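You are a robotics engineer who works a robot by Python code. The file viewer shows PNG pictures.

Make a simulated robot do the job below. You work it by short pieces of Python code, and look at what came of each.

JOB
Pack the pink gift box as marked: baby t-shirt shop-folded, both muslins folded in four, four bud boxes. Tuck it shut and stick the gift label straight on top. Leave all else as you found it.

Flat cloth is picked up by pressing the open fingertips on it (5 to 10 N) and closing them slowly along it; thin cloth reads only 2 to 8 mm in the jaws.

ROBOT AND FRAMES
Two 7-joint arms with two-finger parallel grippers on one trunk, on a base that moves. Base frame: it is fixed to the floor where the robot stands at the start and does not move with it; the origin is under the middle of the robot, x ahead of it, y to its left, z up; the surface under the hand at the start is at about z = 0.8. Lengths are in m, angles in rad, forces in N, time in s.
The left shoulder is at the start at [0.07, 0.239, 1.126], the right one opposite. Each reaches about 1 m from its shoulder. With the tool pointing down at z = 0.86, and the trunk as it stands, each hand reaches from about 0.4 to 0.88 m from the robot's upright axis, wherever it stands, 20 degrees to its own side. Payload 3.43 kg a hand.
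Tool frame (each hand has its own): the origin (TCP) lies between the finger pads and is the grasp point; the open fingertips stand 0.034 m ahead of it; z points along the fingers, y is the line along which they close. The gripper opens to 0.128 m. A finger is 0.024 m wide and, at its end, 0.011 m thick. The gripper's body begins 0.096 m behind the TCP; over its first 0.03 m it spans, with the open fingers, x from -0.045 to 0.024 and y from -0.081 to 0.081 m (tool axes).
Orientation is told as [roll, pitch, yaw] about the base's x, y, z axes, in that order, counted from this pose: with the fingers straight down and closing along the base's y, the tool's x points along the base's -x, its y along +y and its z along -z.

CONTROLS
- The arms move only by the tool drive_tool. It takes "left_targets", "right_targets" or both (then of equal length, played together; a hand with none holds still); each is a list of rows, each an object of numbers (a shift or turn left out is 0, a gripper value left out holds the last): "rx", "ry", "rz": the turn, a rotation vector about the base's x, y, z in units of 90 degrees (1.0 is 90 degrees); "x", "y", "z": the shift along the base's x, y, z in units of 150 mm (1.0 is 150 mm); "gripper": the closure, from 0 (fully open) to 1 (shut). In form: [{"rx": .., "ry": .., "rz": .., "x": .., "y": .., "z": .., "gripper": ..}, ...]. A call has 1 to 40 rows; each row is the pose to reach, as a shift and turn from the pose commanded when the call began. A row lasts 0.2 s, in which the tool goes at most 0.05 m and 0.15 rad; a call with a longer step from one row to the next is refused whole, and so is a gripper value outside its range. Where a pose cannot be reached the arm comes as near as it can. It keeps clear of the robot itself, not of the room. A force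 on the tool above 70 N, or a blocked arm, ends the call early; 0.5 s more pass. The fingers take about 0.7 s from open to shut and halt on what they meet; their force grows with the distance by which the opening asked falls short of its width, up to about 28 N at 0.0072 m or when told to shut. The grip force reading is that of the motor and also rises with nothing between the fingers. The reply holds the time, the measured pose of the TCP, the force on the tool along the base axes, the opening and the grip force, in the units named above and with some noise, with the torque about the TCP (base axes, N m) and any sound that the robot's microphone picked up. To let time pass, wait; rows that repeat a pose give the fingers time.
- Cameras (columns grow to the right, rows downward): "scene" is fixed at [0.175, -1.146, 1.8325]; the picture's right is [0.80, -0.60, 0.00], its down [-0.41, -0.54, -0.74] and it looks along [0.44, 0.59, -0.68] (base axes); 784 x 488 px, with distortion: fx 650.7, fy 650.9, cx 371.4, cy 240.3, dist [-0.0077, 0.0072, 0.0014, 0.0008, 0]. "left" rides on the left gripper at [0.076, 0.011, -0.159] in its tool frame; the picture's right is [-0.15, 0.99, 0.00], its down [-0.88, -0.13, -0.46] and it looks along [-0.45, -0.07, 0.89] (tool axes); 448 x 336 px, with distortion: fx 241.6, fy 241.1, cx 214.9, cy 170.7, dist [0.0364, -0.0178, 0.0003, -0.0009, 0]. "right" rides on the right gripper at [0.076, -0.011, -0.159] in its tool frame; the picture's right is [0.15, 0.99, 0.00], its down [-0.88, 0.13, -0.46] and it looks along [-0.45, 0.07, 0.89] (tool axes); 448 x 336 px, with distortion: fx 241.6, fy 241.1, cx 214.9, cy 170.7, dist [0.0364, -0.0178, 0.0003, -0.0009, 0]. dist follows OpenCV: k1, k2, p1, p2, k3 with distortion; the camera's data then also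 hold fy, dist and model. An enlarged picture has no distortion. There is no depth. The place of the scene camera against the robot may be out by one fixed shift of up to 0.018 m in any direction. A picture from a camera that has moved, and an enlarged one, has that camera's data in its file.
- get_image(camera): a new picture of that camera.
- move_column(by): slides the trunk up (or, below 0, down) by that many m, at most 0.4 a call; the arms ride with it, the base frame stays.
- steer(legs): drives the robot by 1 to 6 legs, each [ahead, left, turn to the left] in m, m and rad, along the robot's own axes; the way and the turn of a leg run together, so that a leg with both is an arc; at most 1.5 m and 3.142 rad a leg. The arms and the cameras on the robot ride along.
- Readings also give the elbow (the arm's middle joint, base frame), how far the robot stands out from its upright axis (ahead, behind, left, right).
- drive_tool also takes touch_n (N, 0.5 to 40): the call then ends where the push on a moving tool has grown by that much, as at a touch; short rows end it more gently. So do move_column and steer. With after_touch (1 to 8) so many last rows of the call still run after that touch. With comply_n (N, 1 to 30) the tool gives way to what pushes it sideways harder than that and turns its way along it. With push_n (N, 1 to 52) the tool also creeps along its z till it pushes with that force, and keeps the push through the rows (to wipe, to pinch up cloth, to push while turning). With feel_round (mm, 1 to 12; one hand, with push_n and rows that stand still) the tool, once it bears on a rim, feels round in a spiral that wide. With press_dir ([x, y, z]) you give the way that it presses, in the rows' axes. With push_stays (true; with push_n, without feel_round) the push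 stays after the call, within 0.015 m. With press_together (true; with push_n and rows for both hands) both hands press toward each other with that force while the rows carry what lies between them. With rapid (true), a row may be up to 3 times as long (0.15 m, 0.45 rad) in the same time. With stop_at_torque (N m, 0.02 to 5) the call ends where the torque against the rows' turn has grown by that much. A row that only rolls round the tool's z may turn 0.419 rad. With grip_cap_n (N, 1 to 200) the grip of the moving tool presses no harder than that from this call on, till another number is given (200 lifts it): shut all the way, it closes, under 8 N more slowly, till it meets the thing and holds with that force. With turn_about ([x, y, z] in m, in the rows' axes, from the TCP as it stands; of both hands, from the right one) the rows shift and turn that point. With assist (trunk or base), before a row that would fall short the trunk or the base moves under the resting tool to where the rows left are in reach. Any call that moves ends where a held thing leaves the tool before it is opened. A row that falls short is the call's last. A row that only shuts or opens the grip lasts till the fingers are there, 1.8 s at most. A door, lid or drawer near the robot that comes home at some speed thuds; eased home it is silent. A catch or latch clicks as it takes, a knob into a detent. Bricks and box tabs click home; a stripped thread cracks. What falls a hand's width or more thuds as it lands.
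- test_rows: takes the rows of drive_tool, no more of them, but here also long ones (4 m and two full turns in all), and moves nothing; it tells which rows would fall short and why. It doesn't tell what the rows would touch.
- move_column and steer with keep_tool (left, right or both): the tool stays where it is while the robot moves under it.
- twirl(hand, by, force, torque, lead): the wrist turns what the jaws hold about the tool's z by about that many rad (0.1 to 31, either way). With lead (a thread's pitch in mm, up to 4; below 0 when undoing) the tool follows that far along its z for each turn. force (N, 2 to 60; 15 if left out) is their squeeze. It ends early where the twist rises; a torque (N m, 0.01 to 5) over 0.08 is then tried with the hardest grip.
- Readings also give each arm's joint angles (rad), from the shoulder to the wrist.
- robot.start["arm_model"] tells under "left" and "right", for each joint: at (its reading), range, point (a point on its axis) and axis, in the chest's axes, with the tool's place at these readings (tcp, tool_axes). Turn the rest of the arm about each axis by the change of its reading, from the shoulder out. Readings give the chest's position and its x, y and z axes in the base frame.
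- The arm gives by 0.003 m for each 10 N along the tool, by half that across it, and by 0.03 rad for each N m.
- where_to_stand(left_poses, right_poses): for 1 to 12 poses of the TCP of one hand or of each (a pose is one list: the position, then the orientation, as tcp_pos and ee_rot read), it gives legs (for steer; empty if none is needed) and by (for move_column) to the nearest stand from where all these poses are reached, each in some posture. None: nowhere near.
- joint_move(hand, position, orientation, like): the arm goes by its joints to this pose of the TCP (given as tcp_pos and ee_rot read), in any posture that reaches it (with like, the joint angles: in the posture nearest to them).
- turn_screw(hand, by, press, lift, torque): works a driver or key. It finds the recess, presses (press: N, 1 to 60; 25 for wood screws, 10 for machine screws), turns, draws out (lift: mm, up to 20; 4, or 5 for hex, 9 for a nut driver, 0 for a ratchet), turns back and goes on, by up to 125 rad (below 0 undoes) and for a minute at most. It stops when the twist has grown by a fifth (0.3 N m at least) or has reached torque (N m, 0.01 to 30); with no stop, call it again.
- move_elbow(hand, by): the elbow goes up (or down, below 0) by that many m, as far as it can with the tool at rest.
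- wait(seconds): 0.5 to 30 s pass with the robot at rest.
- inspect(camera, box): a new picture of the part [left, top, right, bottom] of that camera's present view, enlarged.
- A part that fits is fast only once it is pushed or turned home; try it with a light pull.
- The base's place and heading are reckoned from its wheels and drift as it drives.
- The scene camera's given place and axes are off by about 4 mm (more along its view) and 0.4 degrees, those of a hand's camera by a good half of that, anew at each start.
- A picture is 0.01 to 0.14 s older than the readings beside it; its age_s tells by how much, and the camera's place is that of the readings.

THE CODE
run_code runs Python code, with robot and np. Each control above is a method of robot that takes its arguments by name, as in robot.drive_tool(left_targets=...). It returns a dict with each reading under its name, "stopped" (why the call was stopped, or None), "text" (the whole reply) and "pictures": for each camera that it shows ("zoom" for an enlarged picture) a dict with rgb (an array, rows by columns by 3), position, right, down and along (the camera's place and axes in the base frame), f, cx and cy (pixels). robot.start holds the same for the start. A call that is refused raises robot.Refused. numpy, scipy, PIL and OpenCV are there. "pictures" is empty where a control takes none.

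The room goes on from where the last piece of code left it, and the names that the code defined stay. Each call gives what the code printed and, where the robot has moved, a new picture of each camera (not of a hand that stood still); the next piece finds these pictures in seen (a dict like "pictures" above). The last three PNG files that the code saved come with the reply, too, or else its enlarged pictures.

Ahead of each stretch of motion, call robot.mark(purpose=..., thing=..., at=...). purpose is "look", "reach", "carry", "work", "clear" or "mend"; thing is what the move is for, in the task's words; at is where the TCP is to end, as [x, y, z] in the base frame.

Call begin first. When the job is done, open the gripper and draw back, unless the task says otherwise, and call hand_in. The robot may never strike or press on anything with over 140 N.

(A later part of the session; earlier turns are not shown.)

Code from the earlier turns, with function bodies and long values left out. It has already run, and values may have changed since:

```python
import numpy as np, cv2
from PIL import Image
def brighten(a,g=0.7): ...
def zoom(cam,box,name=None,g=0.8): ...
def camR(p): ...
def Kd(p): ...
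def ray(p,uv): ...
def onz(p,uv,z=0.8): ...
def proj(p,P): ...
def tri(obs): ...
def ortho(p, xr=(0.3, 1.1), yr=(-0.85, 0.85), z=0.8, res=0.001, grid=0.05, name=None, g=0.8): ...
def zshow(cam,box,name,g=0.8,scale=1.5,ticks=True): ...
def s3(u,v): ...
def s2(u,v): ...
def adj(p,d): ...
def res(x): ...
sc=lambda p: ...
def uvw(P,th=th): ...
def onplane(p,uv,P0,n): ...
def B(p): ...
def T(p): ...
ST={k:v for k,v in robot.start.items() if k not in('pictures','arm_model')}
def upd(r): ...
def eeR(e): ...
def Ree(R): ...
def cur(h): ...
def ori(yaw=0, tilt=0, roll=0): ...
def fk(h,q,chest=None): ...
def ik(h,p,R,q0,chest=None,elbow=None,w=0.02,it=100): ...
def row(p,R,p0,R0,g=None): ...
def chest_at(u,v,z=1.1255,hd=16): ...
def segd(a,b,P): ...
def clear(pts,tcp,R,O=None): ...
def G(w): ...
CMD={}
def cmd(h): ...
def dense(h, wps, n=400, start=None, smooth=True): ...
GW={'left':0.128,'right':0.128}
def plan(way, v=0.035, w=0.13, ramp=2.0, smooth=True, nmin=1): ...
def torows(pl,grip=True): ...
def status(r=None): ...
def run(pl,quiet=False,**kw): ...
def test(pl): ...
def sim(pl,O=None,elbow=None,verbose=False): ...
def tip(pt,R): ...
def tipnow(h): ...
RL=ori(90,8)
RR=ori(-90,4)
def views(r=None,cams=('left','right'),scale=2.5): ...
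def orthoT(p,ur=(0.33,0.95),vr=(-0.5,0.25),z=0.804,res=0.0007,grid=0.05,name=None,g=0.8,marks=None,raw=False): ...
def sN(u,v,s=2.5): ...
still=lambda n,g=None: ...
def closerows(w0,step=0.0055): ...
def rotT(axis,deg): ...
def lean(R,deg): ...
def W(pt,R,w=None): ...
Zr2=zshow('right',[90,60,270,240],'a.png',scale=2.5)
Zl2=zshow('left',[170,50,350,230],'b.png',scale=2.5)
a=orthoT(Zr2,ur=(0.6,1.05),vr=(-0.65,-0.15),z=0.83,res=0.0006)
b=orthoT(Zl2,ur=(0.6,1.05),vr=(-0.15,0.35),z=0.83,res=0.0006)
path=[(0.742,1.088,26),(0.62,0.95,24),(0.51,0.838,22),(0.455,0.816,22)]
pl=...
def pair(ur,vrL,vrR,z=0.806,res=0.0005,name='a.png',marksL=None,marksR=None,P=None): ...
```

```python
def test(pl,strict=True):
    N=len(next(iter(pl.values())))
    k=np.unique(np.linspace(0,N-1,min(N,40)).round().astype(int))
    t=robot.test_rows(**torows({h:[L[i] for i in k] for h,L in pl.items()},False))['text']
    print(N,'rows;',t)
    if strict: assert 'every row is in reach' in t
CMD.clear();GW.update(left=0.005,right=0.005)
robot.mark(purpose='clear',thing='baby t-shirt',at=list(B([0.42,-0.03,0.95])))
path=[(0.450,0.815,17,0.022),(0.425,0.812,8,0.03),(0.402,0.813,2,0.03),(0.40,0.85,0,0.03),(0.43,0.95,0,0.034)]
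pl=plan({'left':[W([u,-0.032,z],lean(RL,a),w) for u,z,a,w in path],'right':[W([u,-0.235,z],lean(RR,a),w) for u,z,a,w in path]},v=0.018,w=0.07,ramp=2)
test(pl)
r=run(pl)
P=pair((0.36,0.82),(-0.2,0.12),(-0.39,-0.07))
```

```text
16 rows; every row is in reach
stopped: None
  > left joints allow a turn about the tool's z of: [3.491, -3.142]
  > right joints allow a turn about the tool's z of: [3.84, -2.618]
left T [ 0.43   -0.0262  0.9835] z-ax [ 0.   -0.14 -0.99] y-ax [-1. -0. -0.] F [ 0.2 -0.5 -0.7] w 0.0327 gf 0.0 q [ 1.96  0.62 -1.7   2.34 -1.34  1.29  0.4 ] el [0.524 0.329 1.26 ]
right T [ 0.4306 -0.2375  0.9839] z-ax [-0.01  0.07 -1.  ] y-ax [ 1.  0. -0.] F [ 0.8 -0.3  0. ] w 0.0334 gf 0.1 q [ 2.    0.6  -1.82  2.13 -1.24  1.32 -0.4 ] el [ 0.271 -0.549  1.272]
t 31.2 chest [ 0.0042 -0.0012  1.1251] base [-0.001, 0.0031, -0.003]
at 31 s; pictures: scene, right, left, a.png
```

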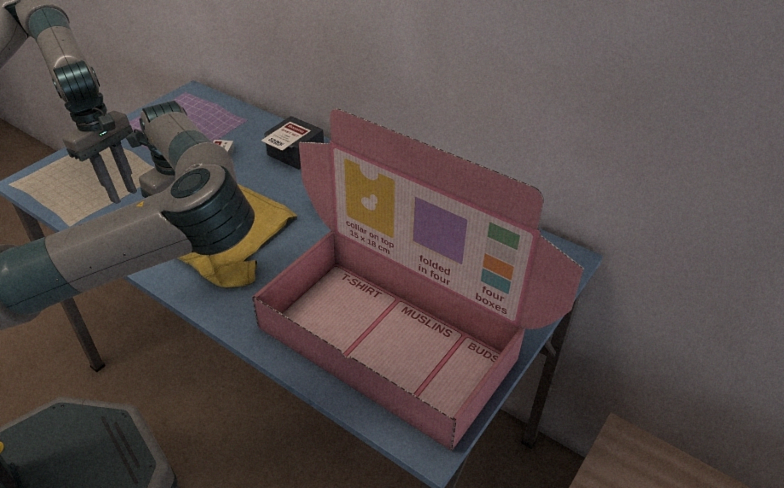

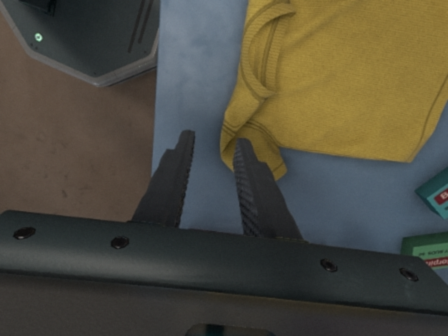

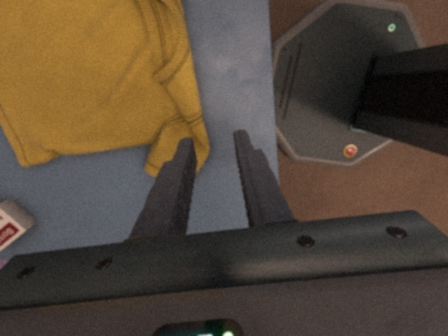

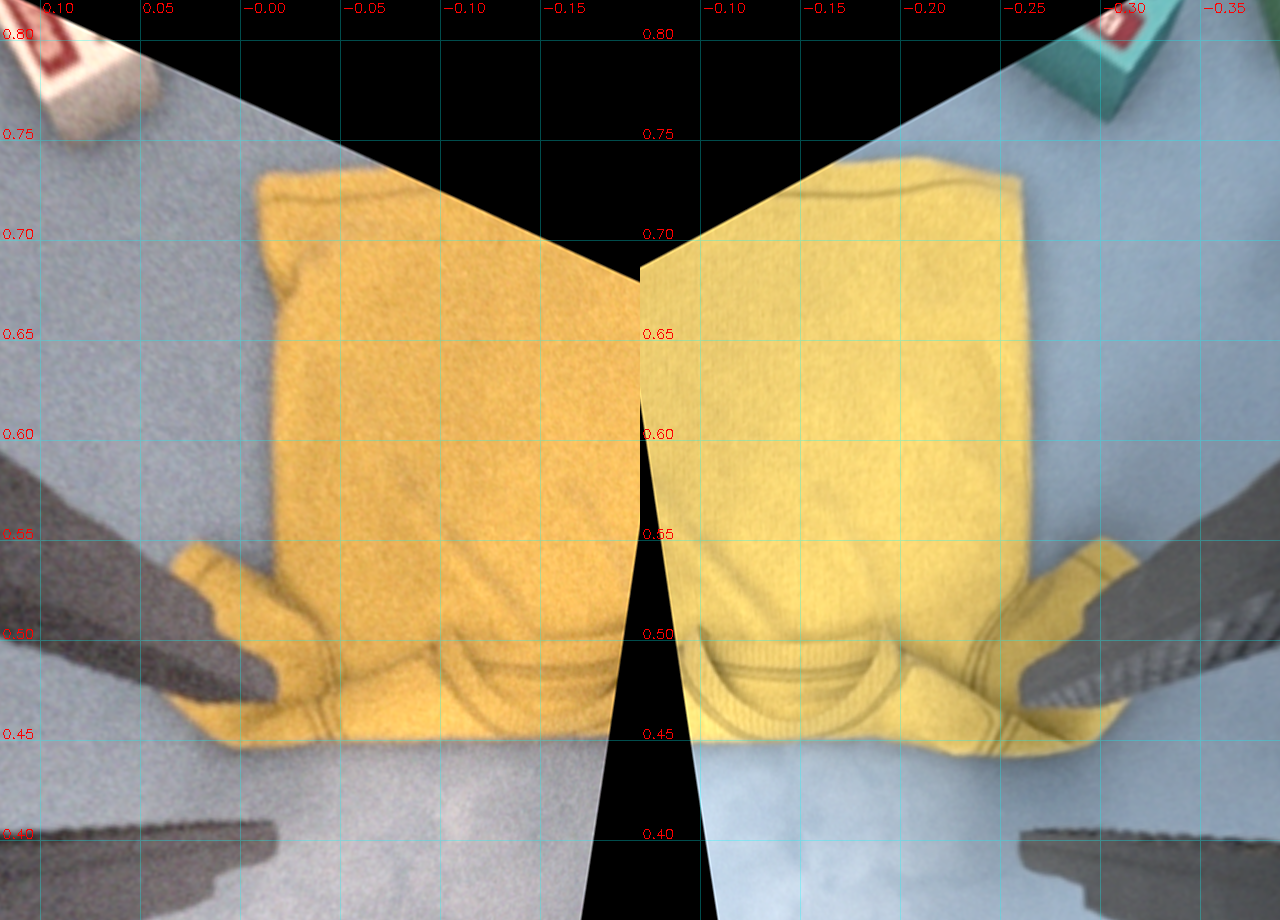

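```python
def handpts(p,R,w=0.03):
    P=[]
    for x in [-0.045,-0.01,0.024]:
        for y in np.linspace(-0.081,0.081,7):
            for z in [-0.096,-0.126,-0.15]: P.append([x,y,z])
    for x in [0.055,0.098]:
        for y in [-0.03,0.03]:
            for z in [-0.14,-0.185]: P.append([x,y,z])
    for a in np.linspace(0,2*np.pi,10,endpoint=False):
        for z in [-0.18,-0.21,-0.24,-0.27]: P.append([0.045*np.cos(a),0.045*np.sin(a),z])
    for s in [-1,1]:
        for z,t in [(0.034,0.009),(0.015,0.011),(0.0,0.016),(-0.03,0.02),(-0.06,0.024),(-0.09,0.028)]:
            for x in [-0.012,0.012]: P.append([x,s*(w/2+t),z])
    return p+np.array(P)@R.T
def both(pl):
    Q=sim(pl)
    if len(pl)<2:
        o='right' if 'left' in pl else 'left'
        p,R=cur(o);Q[o]=[(fk(o,ST[o+'_joint angles'])[2],p,R)]*len(next(iter(pl.values())))
    m=[9,9]
    for (a,pa,Ra),(b,pb,Rb) in zip(Q['left'],Q['right']):
        A=handpts(pa,Ra);Bp=handpts(pb,Rb)
        m[0]=min(m[0],np.linalg.norm(A[:,None]-Bp[None],axis=2).min())
        m[1]=min(m[1],segd(a[3],a[5],Bp).min()-0.05,segd(b[3],b[5],A).min()-0.05)
    print('hand-hand %.3f arm-hand %.3f'%tuple(m))
RV=ori(0,0)
robot.mark(purpose='mend',thing='baby t-shirt (stroke the turned-back collar flat)',at=list(B([0.378,-0.146,0.838])))
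pl=plan({'left':[W([0.62,-0.06,0.94],ori(35,3),0.07),W([0.69,-0.138,0.86],RV,0.09),W([0.69,-0.138,0.812],RV,0.09)],
         'right':[W([0.45,-0.20,0.93],ori(-35,2),0.06),W([0.49,-0.146,0.86],RV,0.07),W([0.49,-0.146,0.816],RV,0.07)]},v=0.04,w=0.14)
test(pl);both(pl)
r=run(pl)
P=views()
```

```text
15 rows; every row is in reach
left err 0.0001 {'upper': 0.487, 'fore': 0.202, 'hand': 0.202} q [ 1.59  0.26 -1.74  1.26 -1.5   1.42 -1.87] el [0.561  0.1711 1.1289]
right err 0.0001 {'upper': 0.191, 'fore': 0.158, 'hand': 0.186} q [ 1.68  0.3  -1.82  1.91 -1.54  1.33 -1.82] el [ 0.3763 -0.4547  1.1643]
hand-hand 0.030 arm-hand 0.066
stopped: None
  > left joints allow a turn about the tool's z of: [1.047, -4.887]
  > right joints allow a turn about the tool's z of: [5.236, -1.047]
left T [ 0.6896 -0.1372  0.8454] z-ax [-0. -0. -1.] y-ax [-0.  1.  0.] F [ 0.2 -0.2  0.3] w 0.0897 gf 0.0 q [ 1.6   0.27 -1.74  1.29 -1.5   1.43 -1.85] el [0.561 0.175 1.131]
right T [ 0.4906 -0.1457  0.8501] z-ax [-0. -0. -1.] y-ax [-0.01  1.   -0.  ] F [ 0.5 -0.1  0.5] w 0.0683 gf 0.1 q [ 1.7   0.29 -1.82  1.92 -1.53  1.33 -1.82] el [ 0.377 -0.453  1.169]
t 34.6 chest [ 0.0052 -0.0014  1.1252] base [-0.001, 0.0031, -0.003]
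at 35 s; pictures: scene, right, left, left.png, right.png
```

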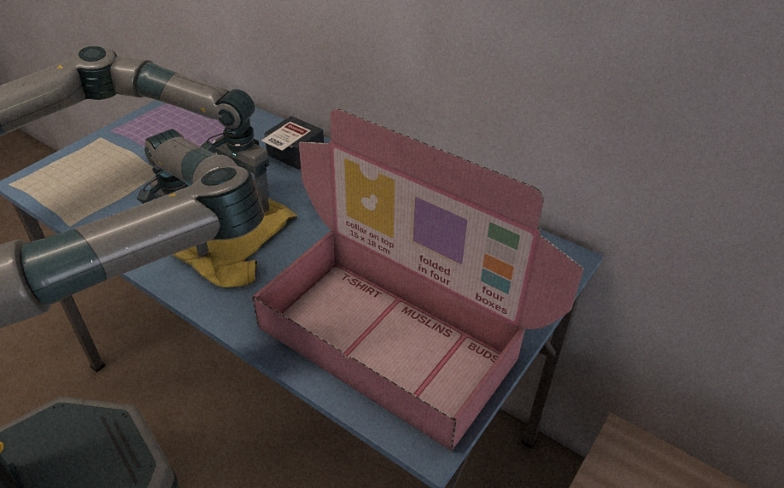

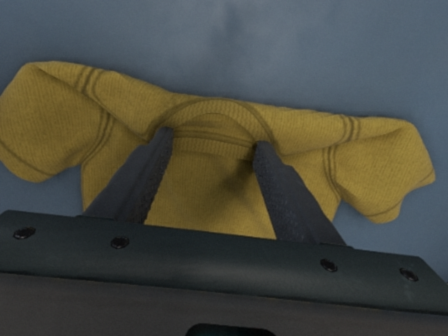

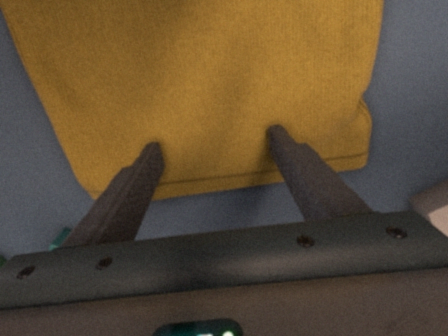

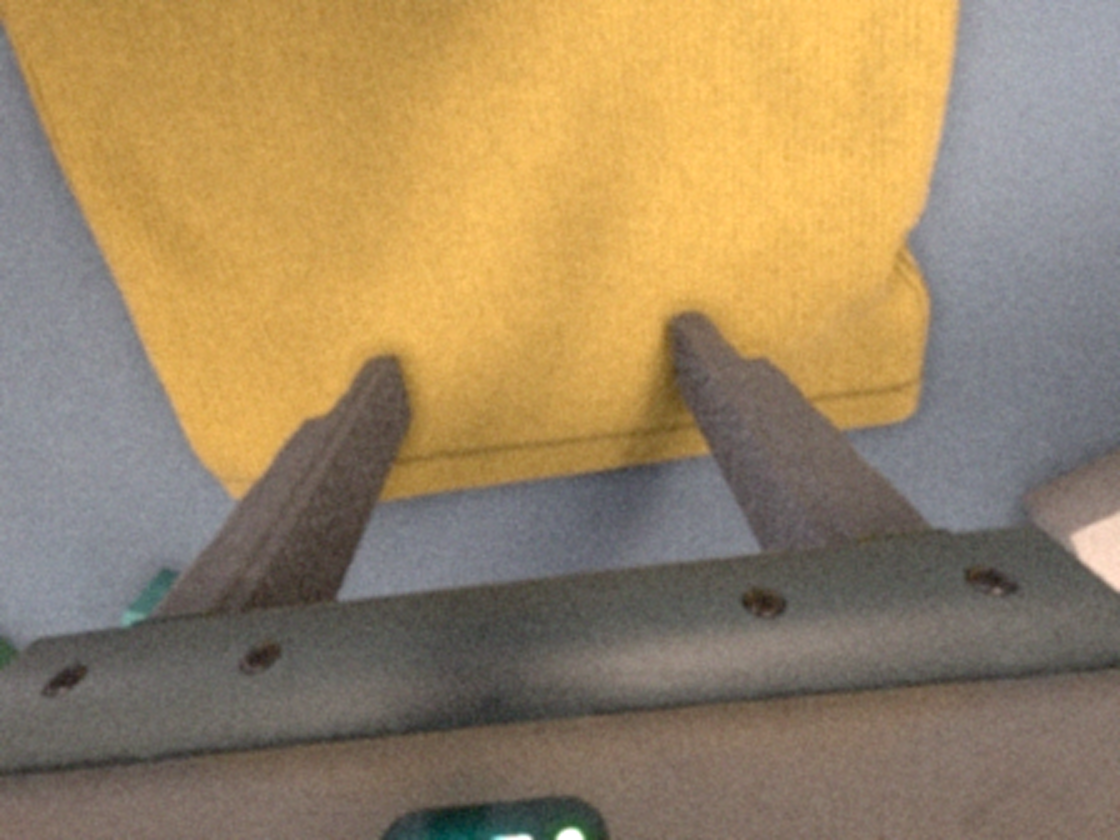

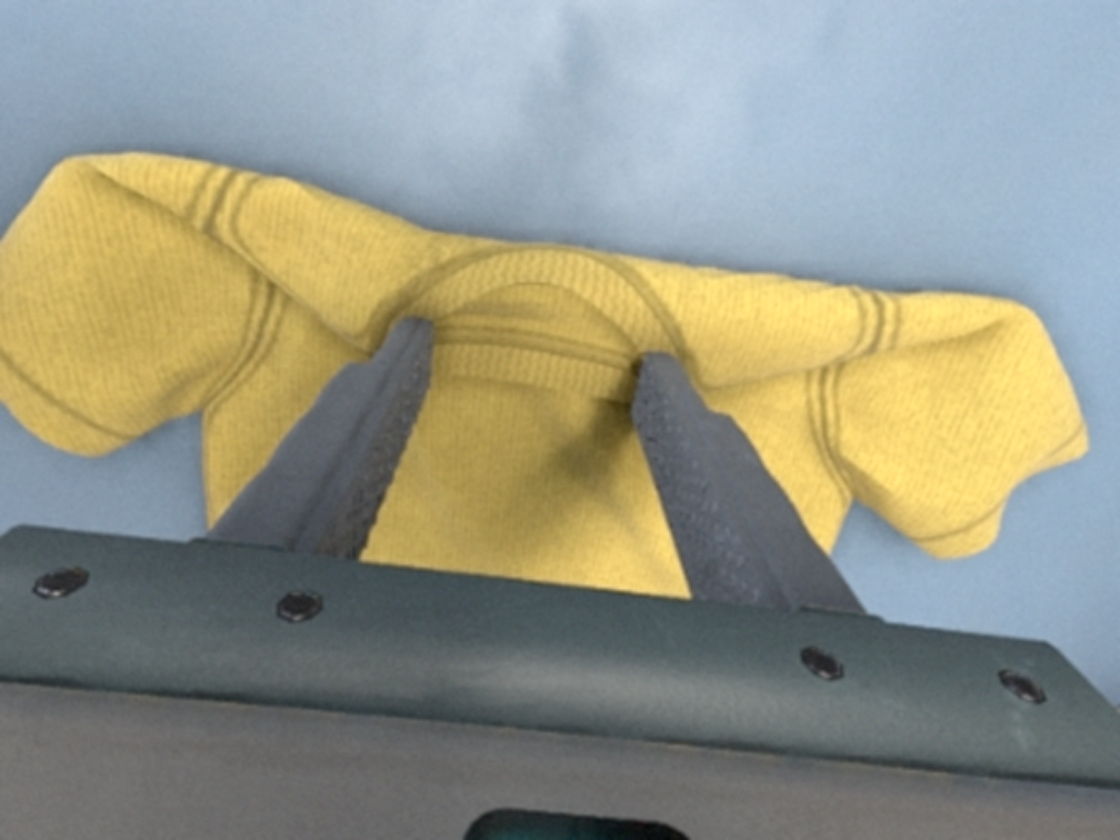

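```python
def drow(d,g=None):
    d=B(d)/0.15;r=dict(x=float(d[0]),y=float(d[1]),z=float(d[2]))
    if g is not None:r['gripper']=g
    return r
rr=still(5)+[drow([-0.008*(i+1),0,0]) for i in range(10)]
r=upd(robot.drive_tool(left_targets=still(len(rr)),right_targets=rr,push_n=3,press_dir=[0,0,-1]));CMD.clear()
status(r);print(tipnow('left'),tipnow('right'))
P=views(cams=['right'])
```

```text
stopped: None
  > left joints allow a turn about the tool's z of: [1.047, -4.887]
  > right joints allow a turn about the tool's z of: [4.538, -1.396]
left T [ 0.6901 -0.1371  0.8369] z-ax [-0. -0. -1.] y-ax [-0.  1.  0.] F [-0.5 -0.5  3.1] w 0.0897 gf 0.0 q [ 1.58  0.27 -1.74  1.28 -1.51  1.42 -1.85] el [0.562 0.175 1.126]
right T [ 0.4107 -0.1463  0.8403] z-ax [-0.   -0.01 -1.  ] y-ax [-0.  1. -0.] F [1.5 0.1 0.3] w 0.0683 gf 0.1 q [ 1.68  0.33 -1.84  2.17 -1.61  1.33 -1.59] el [ 0.369 -0.469  1.164]
t 38.3 chest [ 0.0048 -0.0015  1.1252] base [-0.001, 0.0031, -0.003]
[ 0.69   -0.1371  0.8029] [ 0.4106 -0.1464  0.8063]
at 38 s; pictures: scene, right, left, right.png
```

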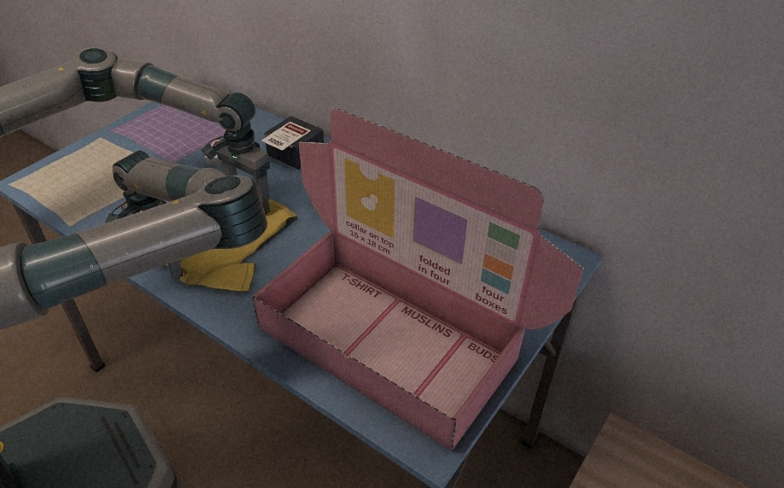

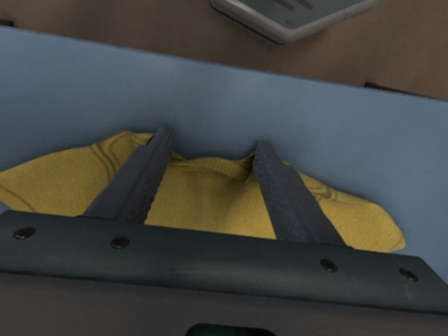

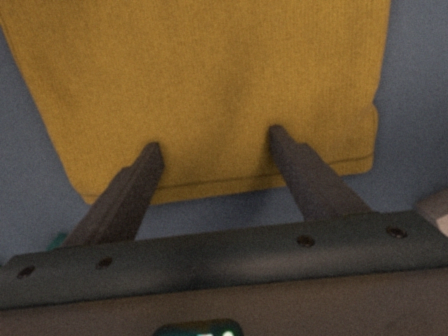

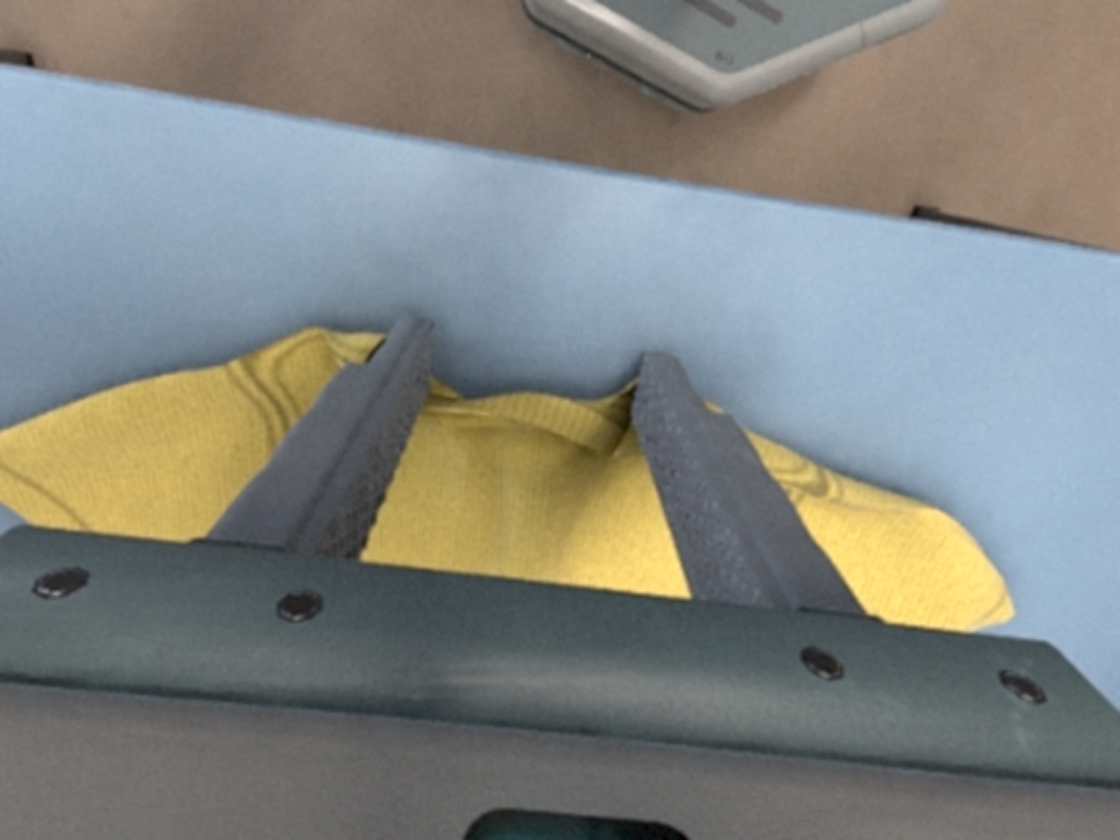

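```python
rr=[drow([-0.007*(i+1),0,0]) for i in range(5)]
r=upd(robot.drive_tool(left_targets=still(len(rr)),right_targets=rr,push_n=3,press_dir=[0,0,-1]));CMD.clear()
print(tipnow('left'),tipnow('right'))
robot.mark(purpose='reach',thing='baby t-shirt (left sleeve and hem corner)',at=list(B([0.50,0.03,0.85])))
pl=plan({'left':[W([0.69,-0.137,0.84],RV,0.09),W([0.705,-0.06,0.97],RV,0.034)],
         'right':[W([0.377,-0.146,0.84],RV,0.07),W([0.48,-0.04,0.97],RV,0.034)]},v=0.04,w=0.14)
test(pl);both(pl)
r=run(pl)
P=pair((0.35,0.8),(-0.32,0.1),(-0.36,0.12),res=0.00055)
```

```text
[ 0.6898 -0.1373  0.8029] [ 0.3756 -0.1461  0.8029]
9 rows; every row is in reach
left err 0.0 {'upper': 0.488, 'fore': 0.203, 'hand': 0.203} q [ 1.8   0.42 -1.65  1.34 -1.37  1.63 -1.94] el [0.5532 0.2411 1.214 ]
right err 0.0 {'upper': 0.196, 'fore': 0.206, 'hand': 0.291} q [ 1.89  0.09 -1.62  1.79 -1.26  1.48 -1.74] el [ 0.3929 -0.3661  1.2596]
hand-hand 0.083 arm-hand 0.086
stopped: None
  > left joints allow a turn about the tool's z of: [1.047, -5.236]
  > right joints allow a turn about the tool's z of: [5.411, -1.222]
left T [ 0.7052 -0.06    1.0035] z-ax [-0. -0. -1.] y-ax [ 0.  1. -0.] F [-0.8 -0.4 -0.3] w 0.0357 gf 0.1 q [ 1.79  0.43 -1.64  1.36 -1.38  1.63 -1.93] el [0.553 0.245 1.214]
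right T [ 0.4803 -0.0402  1.004 ] z-ax [-0.  0. -1.] y-ax [0.01 1.   0.  ] F [ 0.9  0.5 -0.9] w 0.0347 gf 0.1 q [ 1.89  0.09 -1.61  1.8  -1.26  1.48 -1.72] el [ 0.392 -0.367  1.262]
t 42.8 chest [ 0.0053 -0.0006  1.1261] base [-0.001, 0.0031, -0.003]
at 43 s; pictures: scene, right, left, a.png
```

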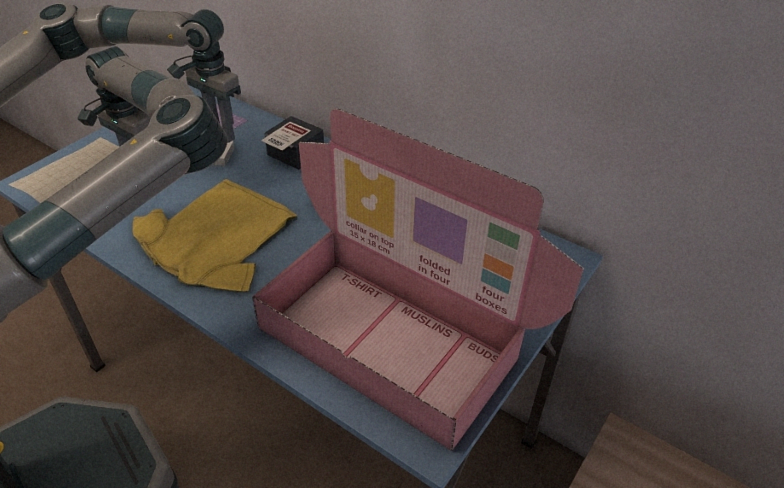

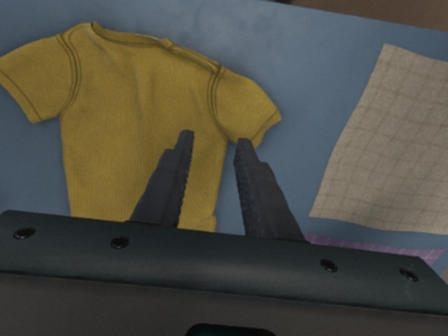

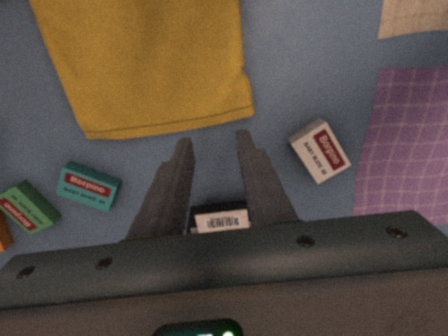

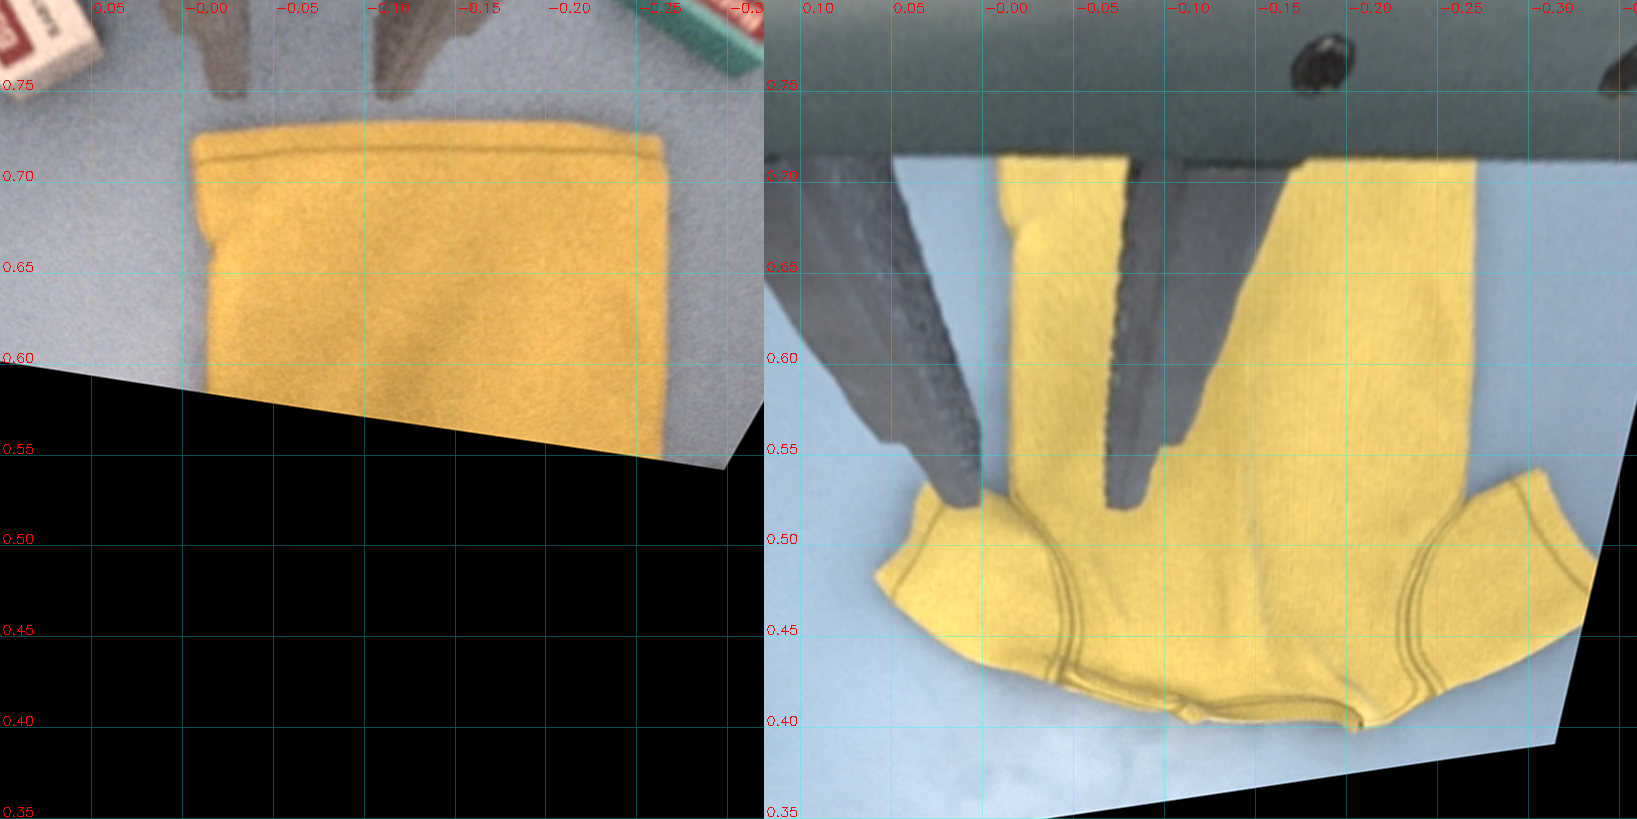

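```python
Zs=zshow('scene',[120,170,310,300],'a.png',scale=2)
zshow('right',[0,0,300,160],'b.png',scale=3)
orthoT(sc(Zs),ur=(0.35,0.8),vr=(-0.38,0.12),res=0.0005,name='c.png');
```

```text
at 43 s; pictures: a.png, b.png, c.png
```

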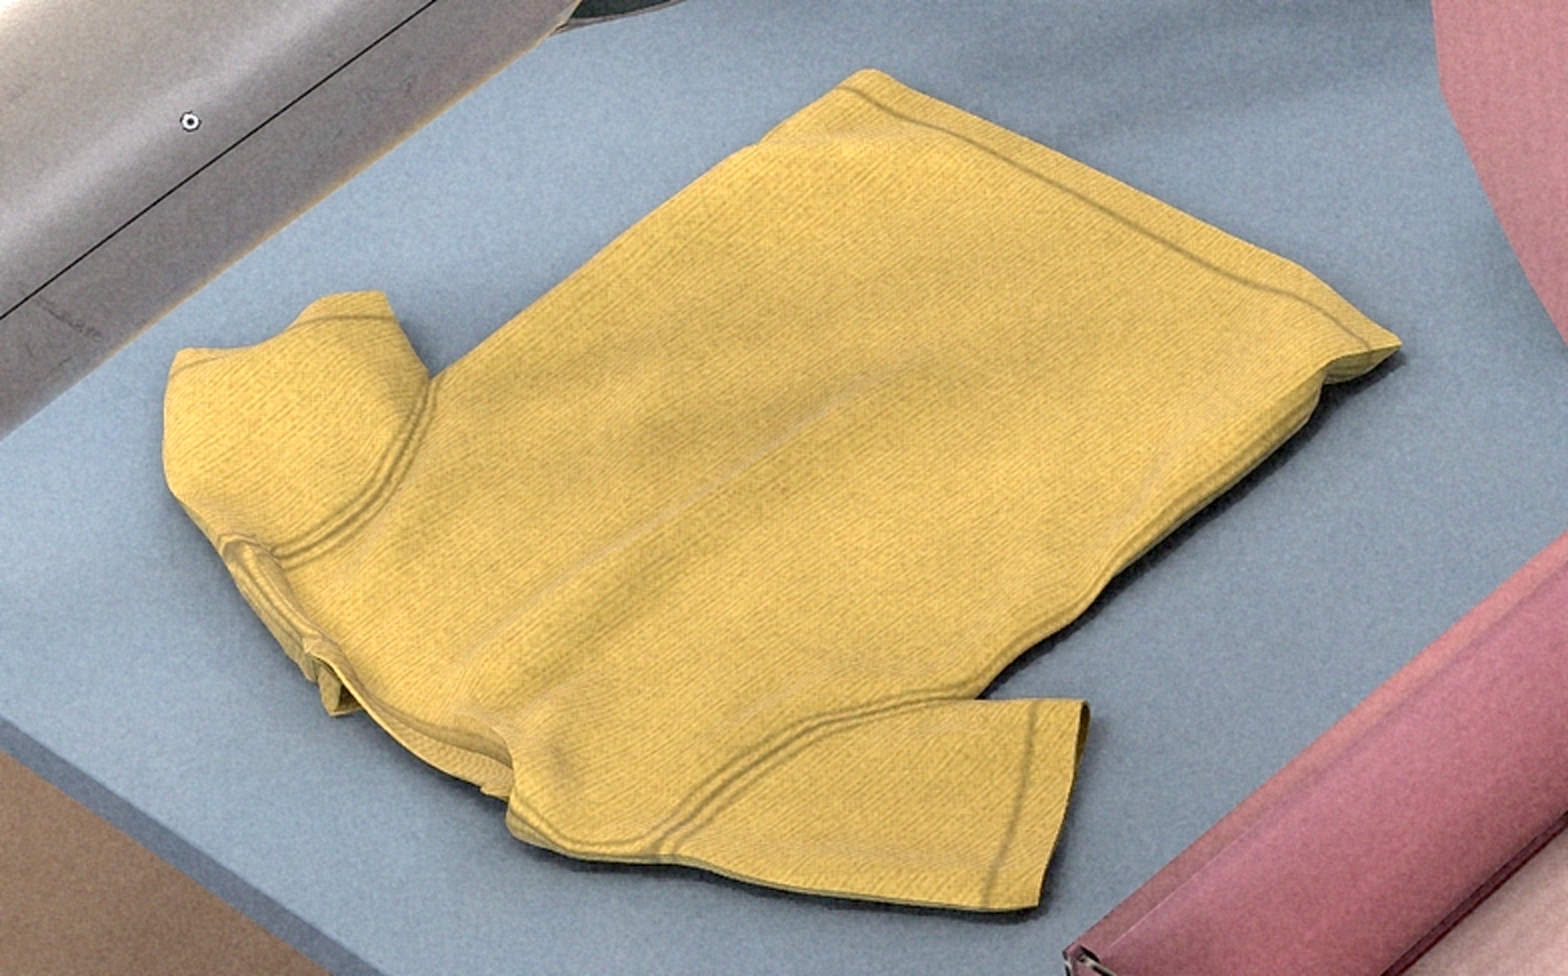

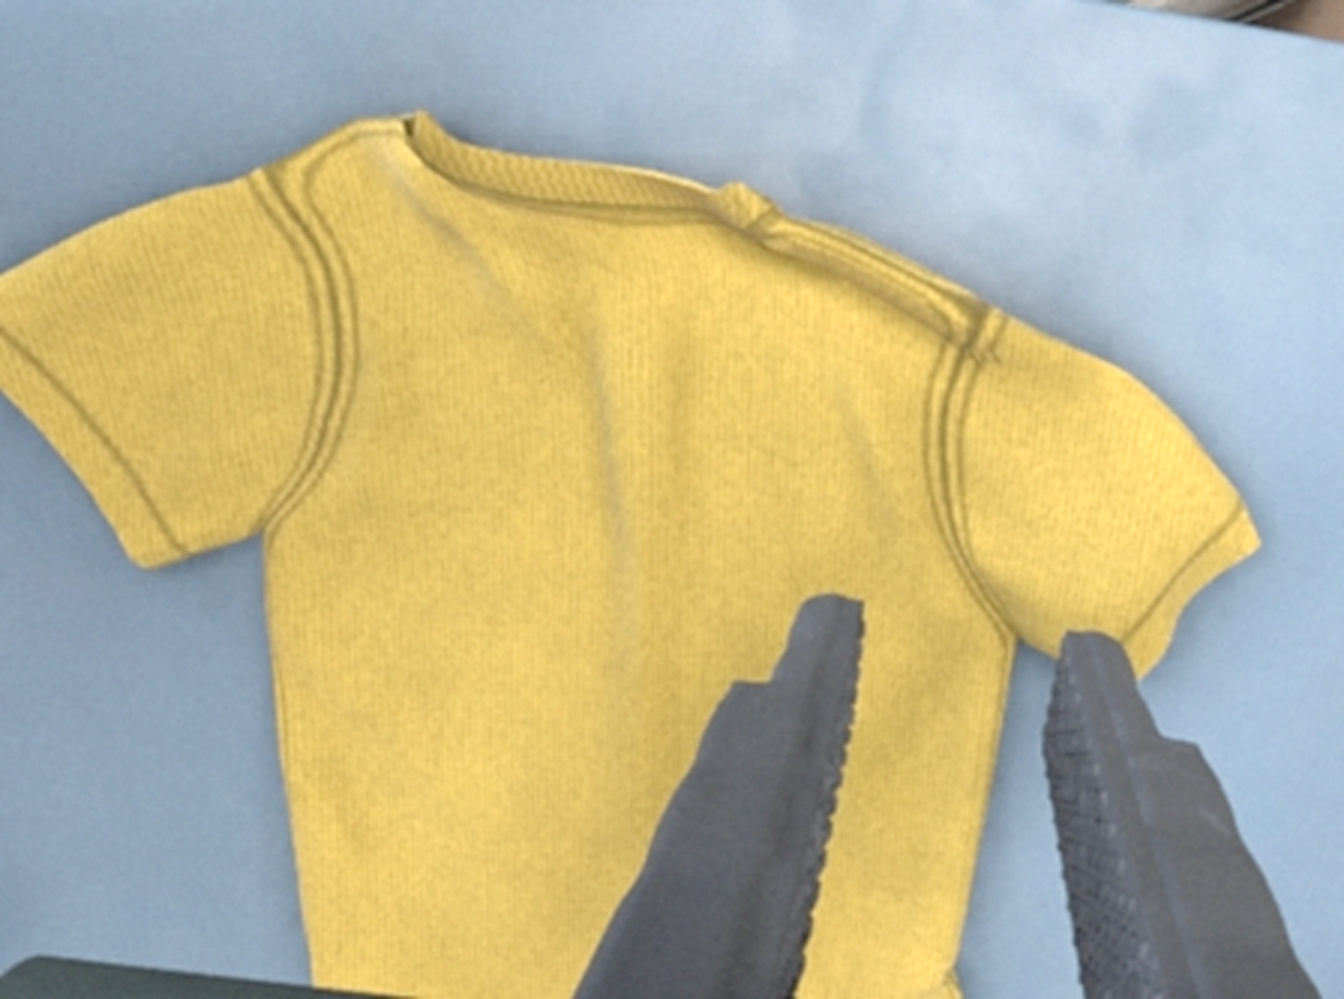

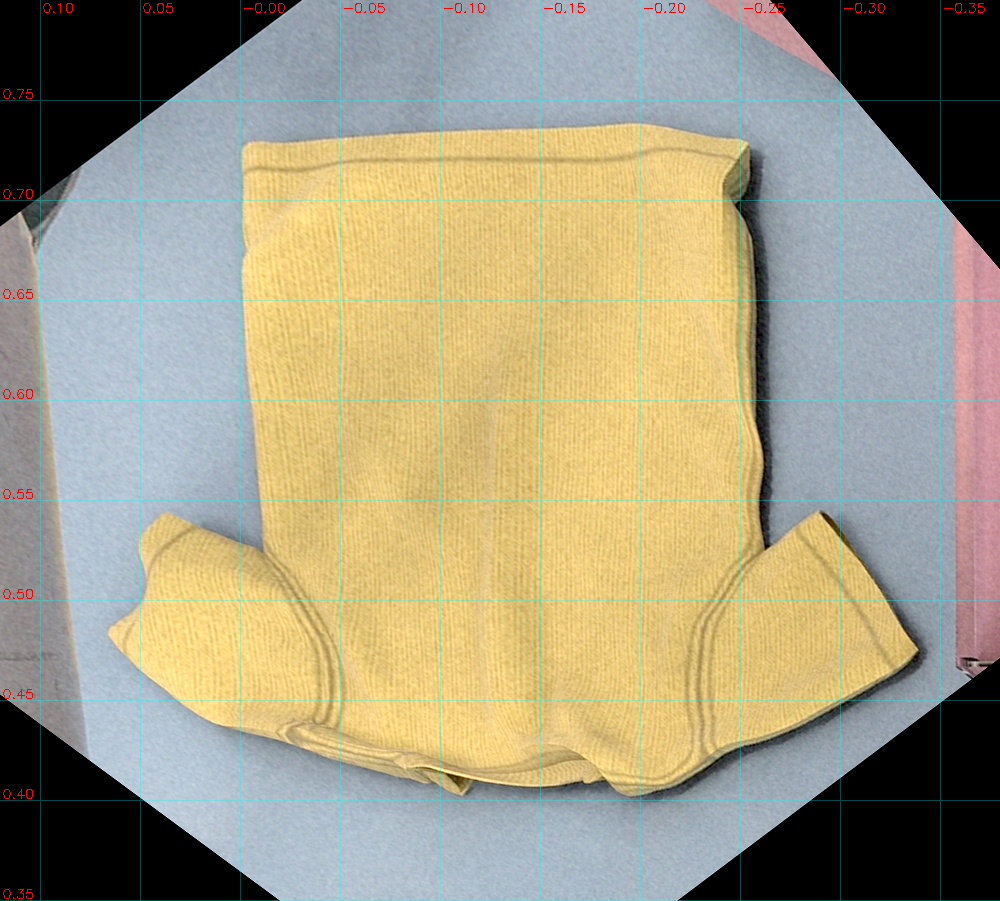

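```python
def pinch(hands,w0,n=7,pre=5):
    k=max(int(round((w0-0.009)/0.0055)),1)
    cr=[{'gripper':G(w)} for w in np.linspace(w0,0.009,k+1)[1:]]+[{'gripper':1.0}]*2
    r=upd(robot.drive_tool(**{h+'_targets':still(pre)+cr for h in hands},push_n=n,press_dir=[0,0,-1]))
    for h in hands: CMD.pop(h,None);GW[h]=0
    status(r);print([tipnow(h) for h in hands]);return r
pl=plan({'left':[W([0.712,-0.021,0.86],RV,0.024),W([0.712,-0.020,0.810],RV,0.024)],
         'right':[W([0.486,0.036,0.86],RV,0.024),W([0.486,0.040,0.810],RV,0.024)]},v=0.035,w=0.14)
test(pl);both(pl)
r=run(pl)
zshow('left',[120,60,320,210],'a.png',scale=1.5);zshow('right',[120,60,320,210],'b.png',scale=1.5);
```

```text
8 rows; every row is in reach
left err 0.0001 {'upper': 0.566, 'fore': 0.301, 'hand': 0.285} q [ 1.59  0.51 -1.73  1.43 -1.54  1.43 -1.95] el [0.559  0.278  1.1267]
right err 0.0001 {'upper': 0.152, 'fore': 0.172, 'hand': 0.327} q [ 1.68 -0.12 -1.81  1.67 -1.49  1.31 -1.65] el [ 0.4291 -0.2827  1.1634]
hand-hand 0.082 arm-hand 0.080
stopped: None
  > left joints allow a turn about the tool's z of: [1.047, -4.887]
  > right joints allow a turn about the tool's z of: [4.712, -1.222]
left T [ 0.712  -0.0201  0.8427] z-ax [-0. -0. -1.] y-ax [ 0.  1. -0.] F [-0.1 -0.3  0.1] w 0.0246 gf 0.0 q [ 1.59  0.52 -1.73  1.45 -1.54  1.42 -1.94] el [0.557 0.28  1.13 ]
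right T [0.4856 0.0402 0.8432] z-ax [-0.  0. -1.] y-ax [0.01 1.   0.  ] F [0.6 0.3 0.1] w 0.0216 gf 0.3 q [ 1.68 -0.12 -1.8   1.69 -1.49  1.31 -1.63] el [ 0.428 -0.284  1.164]
t 45.1 chest [ 0.0055 -0.      1.1265] base [-0.001, 0.0031, -0.003]
at 46 s; pictures: scene, right, left, a.png, b.png
```

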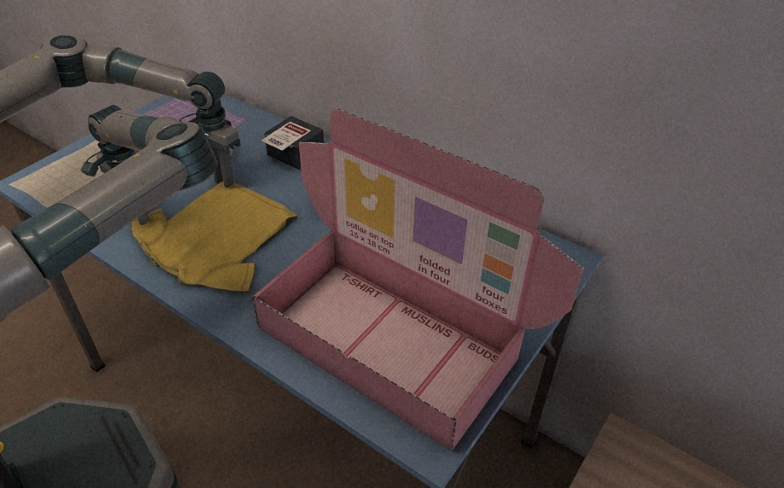

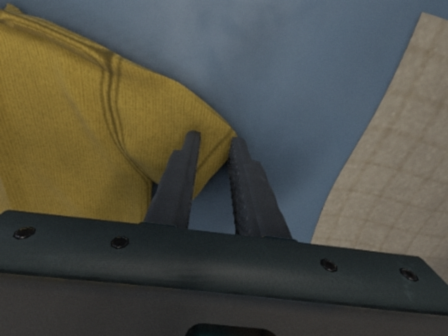

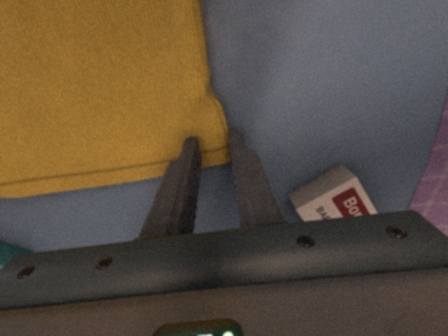

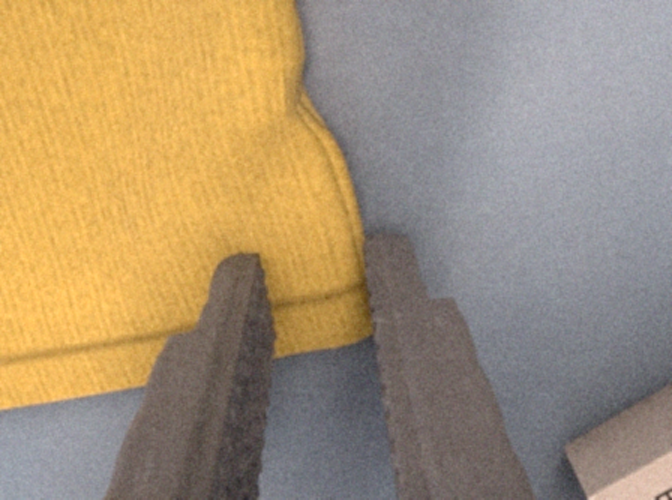

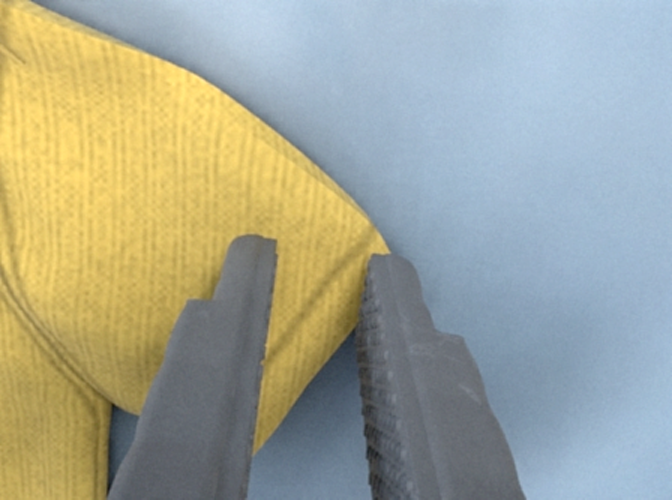

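```python
r=pinch(['left','right'],0.022)
zshow('left',[120,60,320,210],'a.png',scale=1.5);zshow('right',[120,60,320,210],'b.png',scale=1.5);zshow('scene',[120,170,250,260],'c.png',scale=1.5);
```

```text
stopped: None
  > left joints allow a turn about the tool's z of: [1.047, -4.887]
  > right joints allow a turn about the tool's z of: [4.712, -1.222]
left T [ 0.7114 -0.0211  0.8366] z-ax [ 0. -0. -1.] y-ax [ 0.  1. -0.] F [ 0.1 -0.8  7.1] w 0.0021 gf 14.5 q [ 1.58  0.52 -1.73  1.44 -1.55  1.41 -1.94] el [0.558 0.279 1.125]
right T [0.4859 0.04   0.8365] z-ax [ 0.  0. -1.] y-ax [0.01 1.   0.  ] F [ 0.2 -0.1  7.5] w 0.0016 gf 14.1 q [ 1.66 -0.12 -1.81  1.68 -1.51  1.31 -1.63] el [ 0.428 -0.284  1.159]
t 53.4 chest [ 0.0041 -0.      1.1266] base [-0.001, 0.0031, -0.003]
[array([ 0.7115, -0.0213,  0.8026]), array([0.4859, 0.0402, 0.8025])]
at 53 s; pictures: scene, right, left, a.png, b.png, c.png
```

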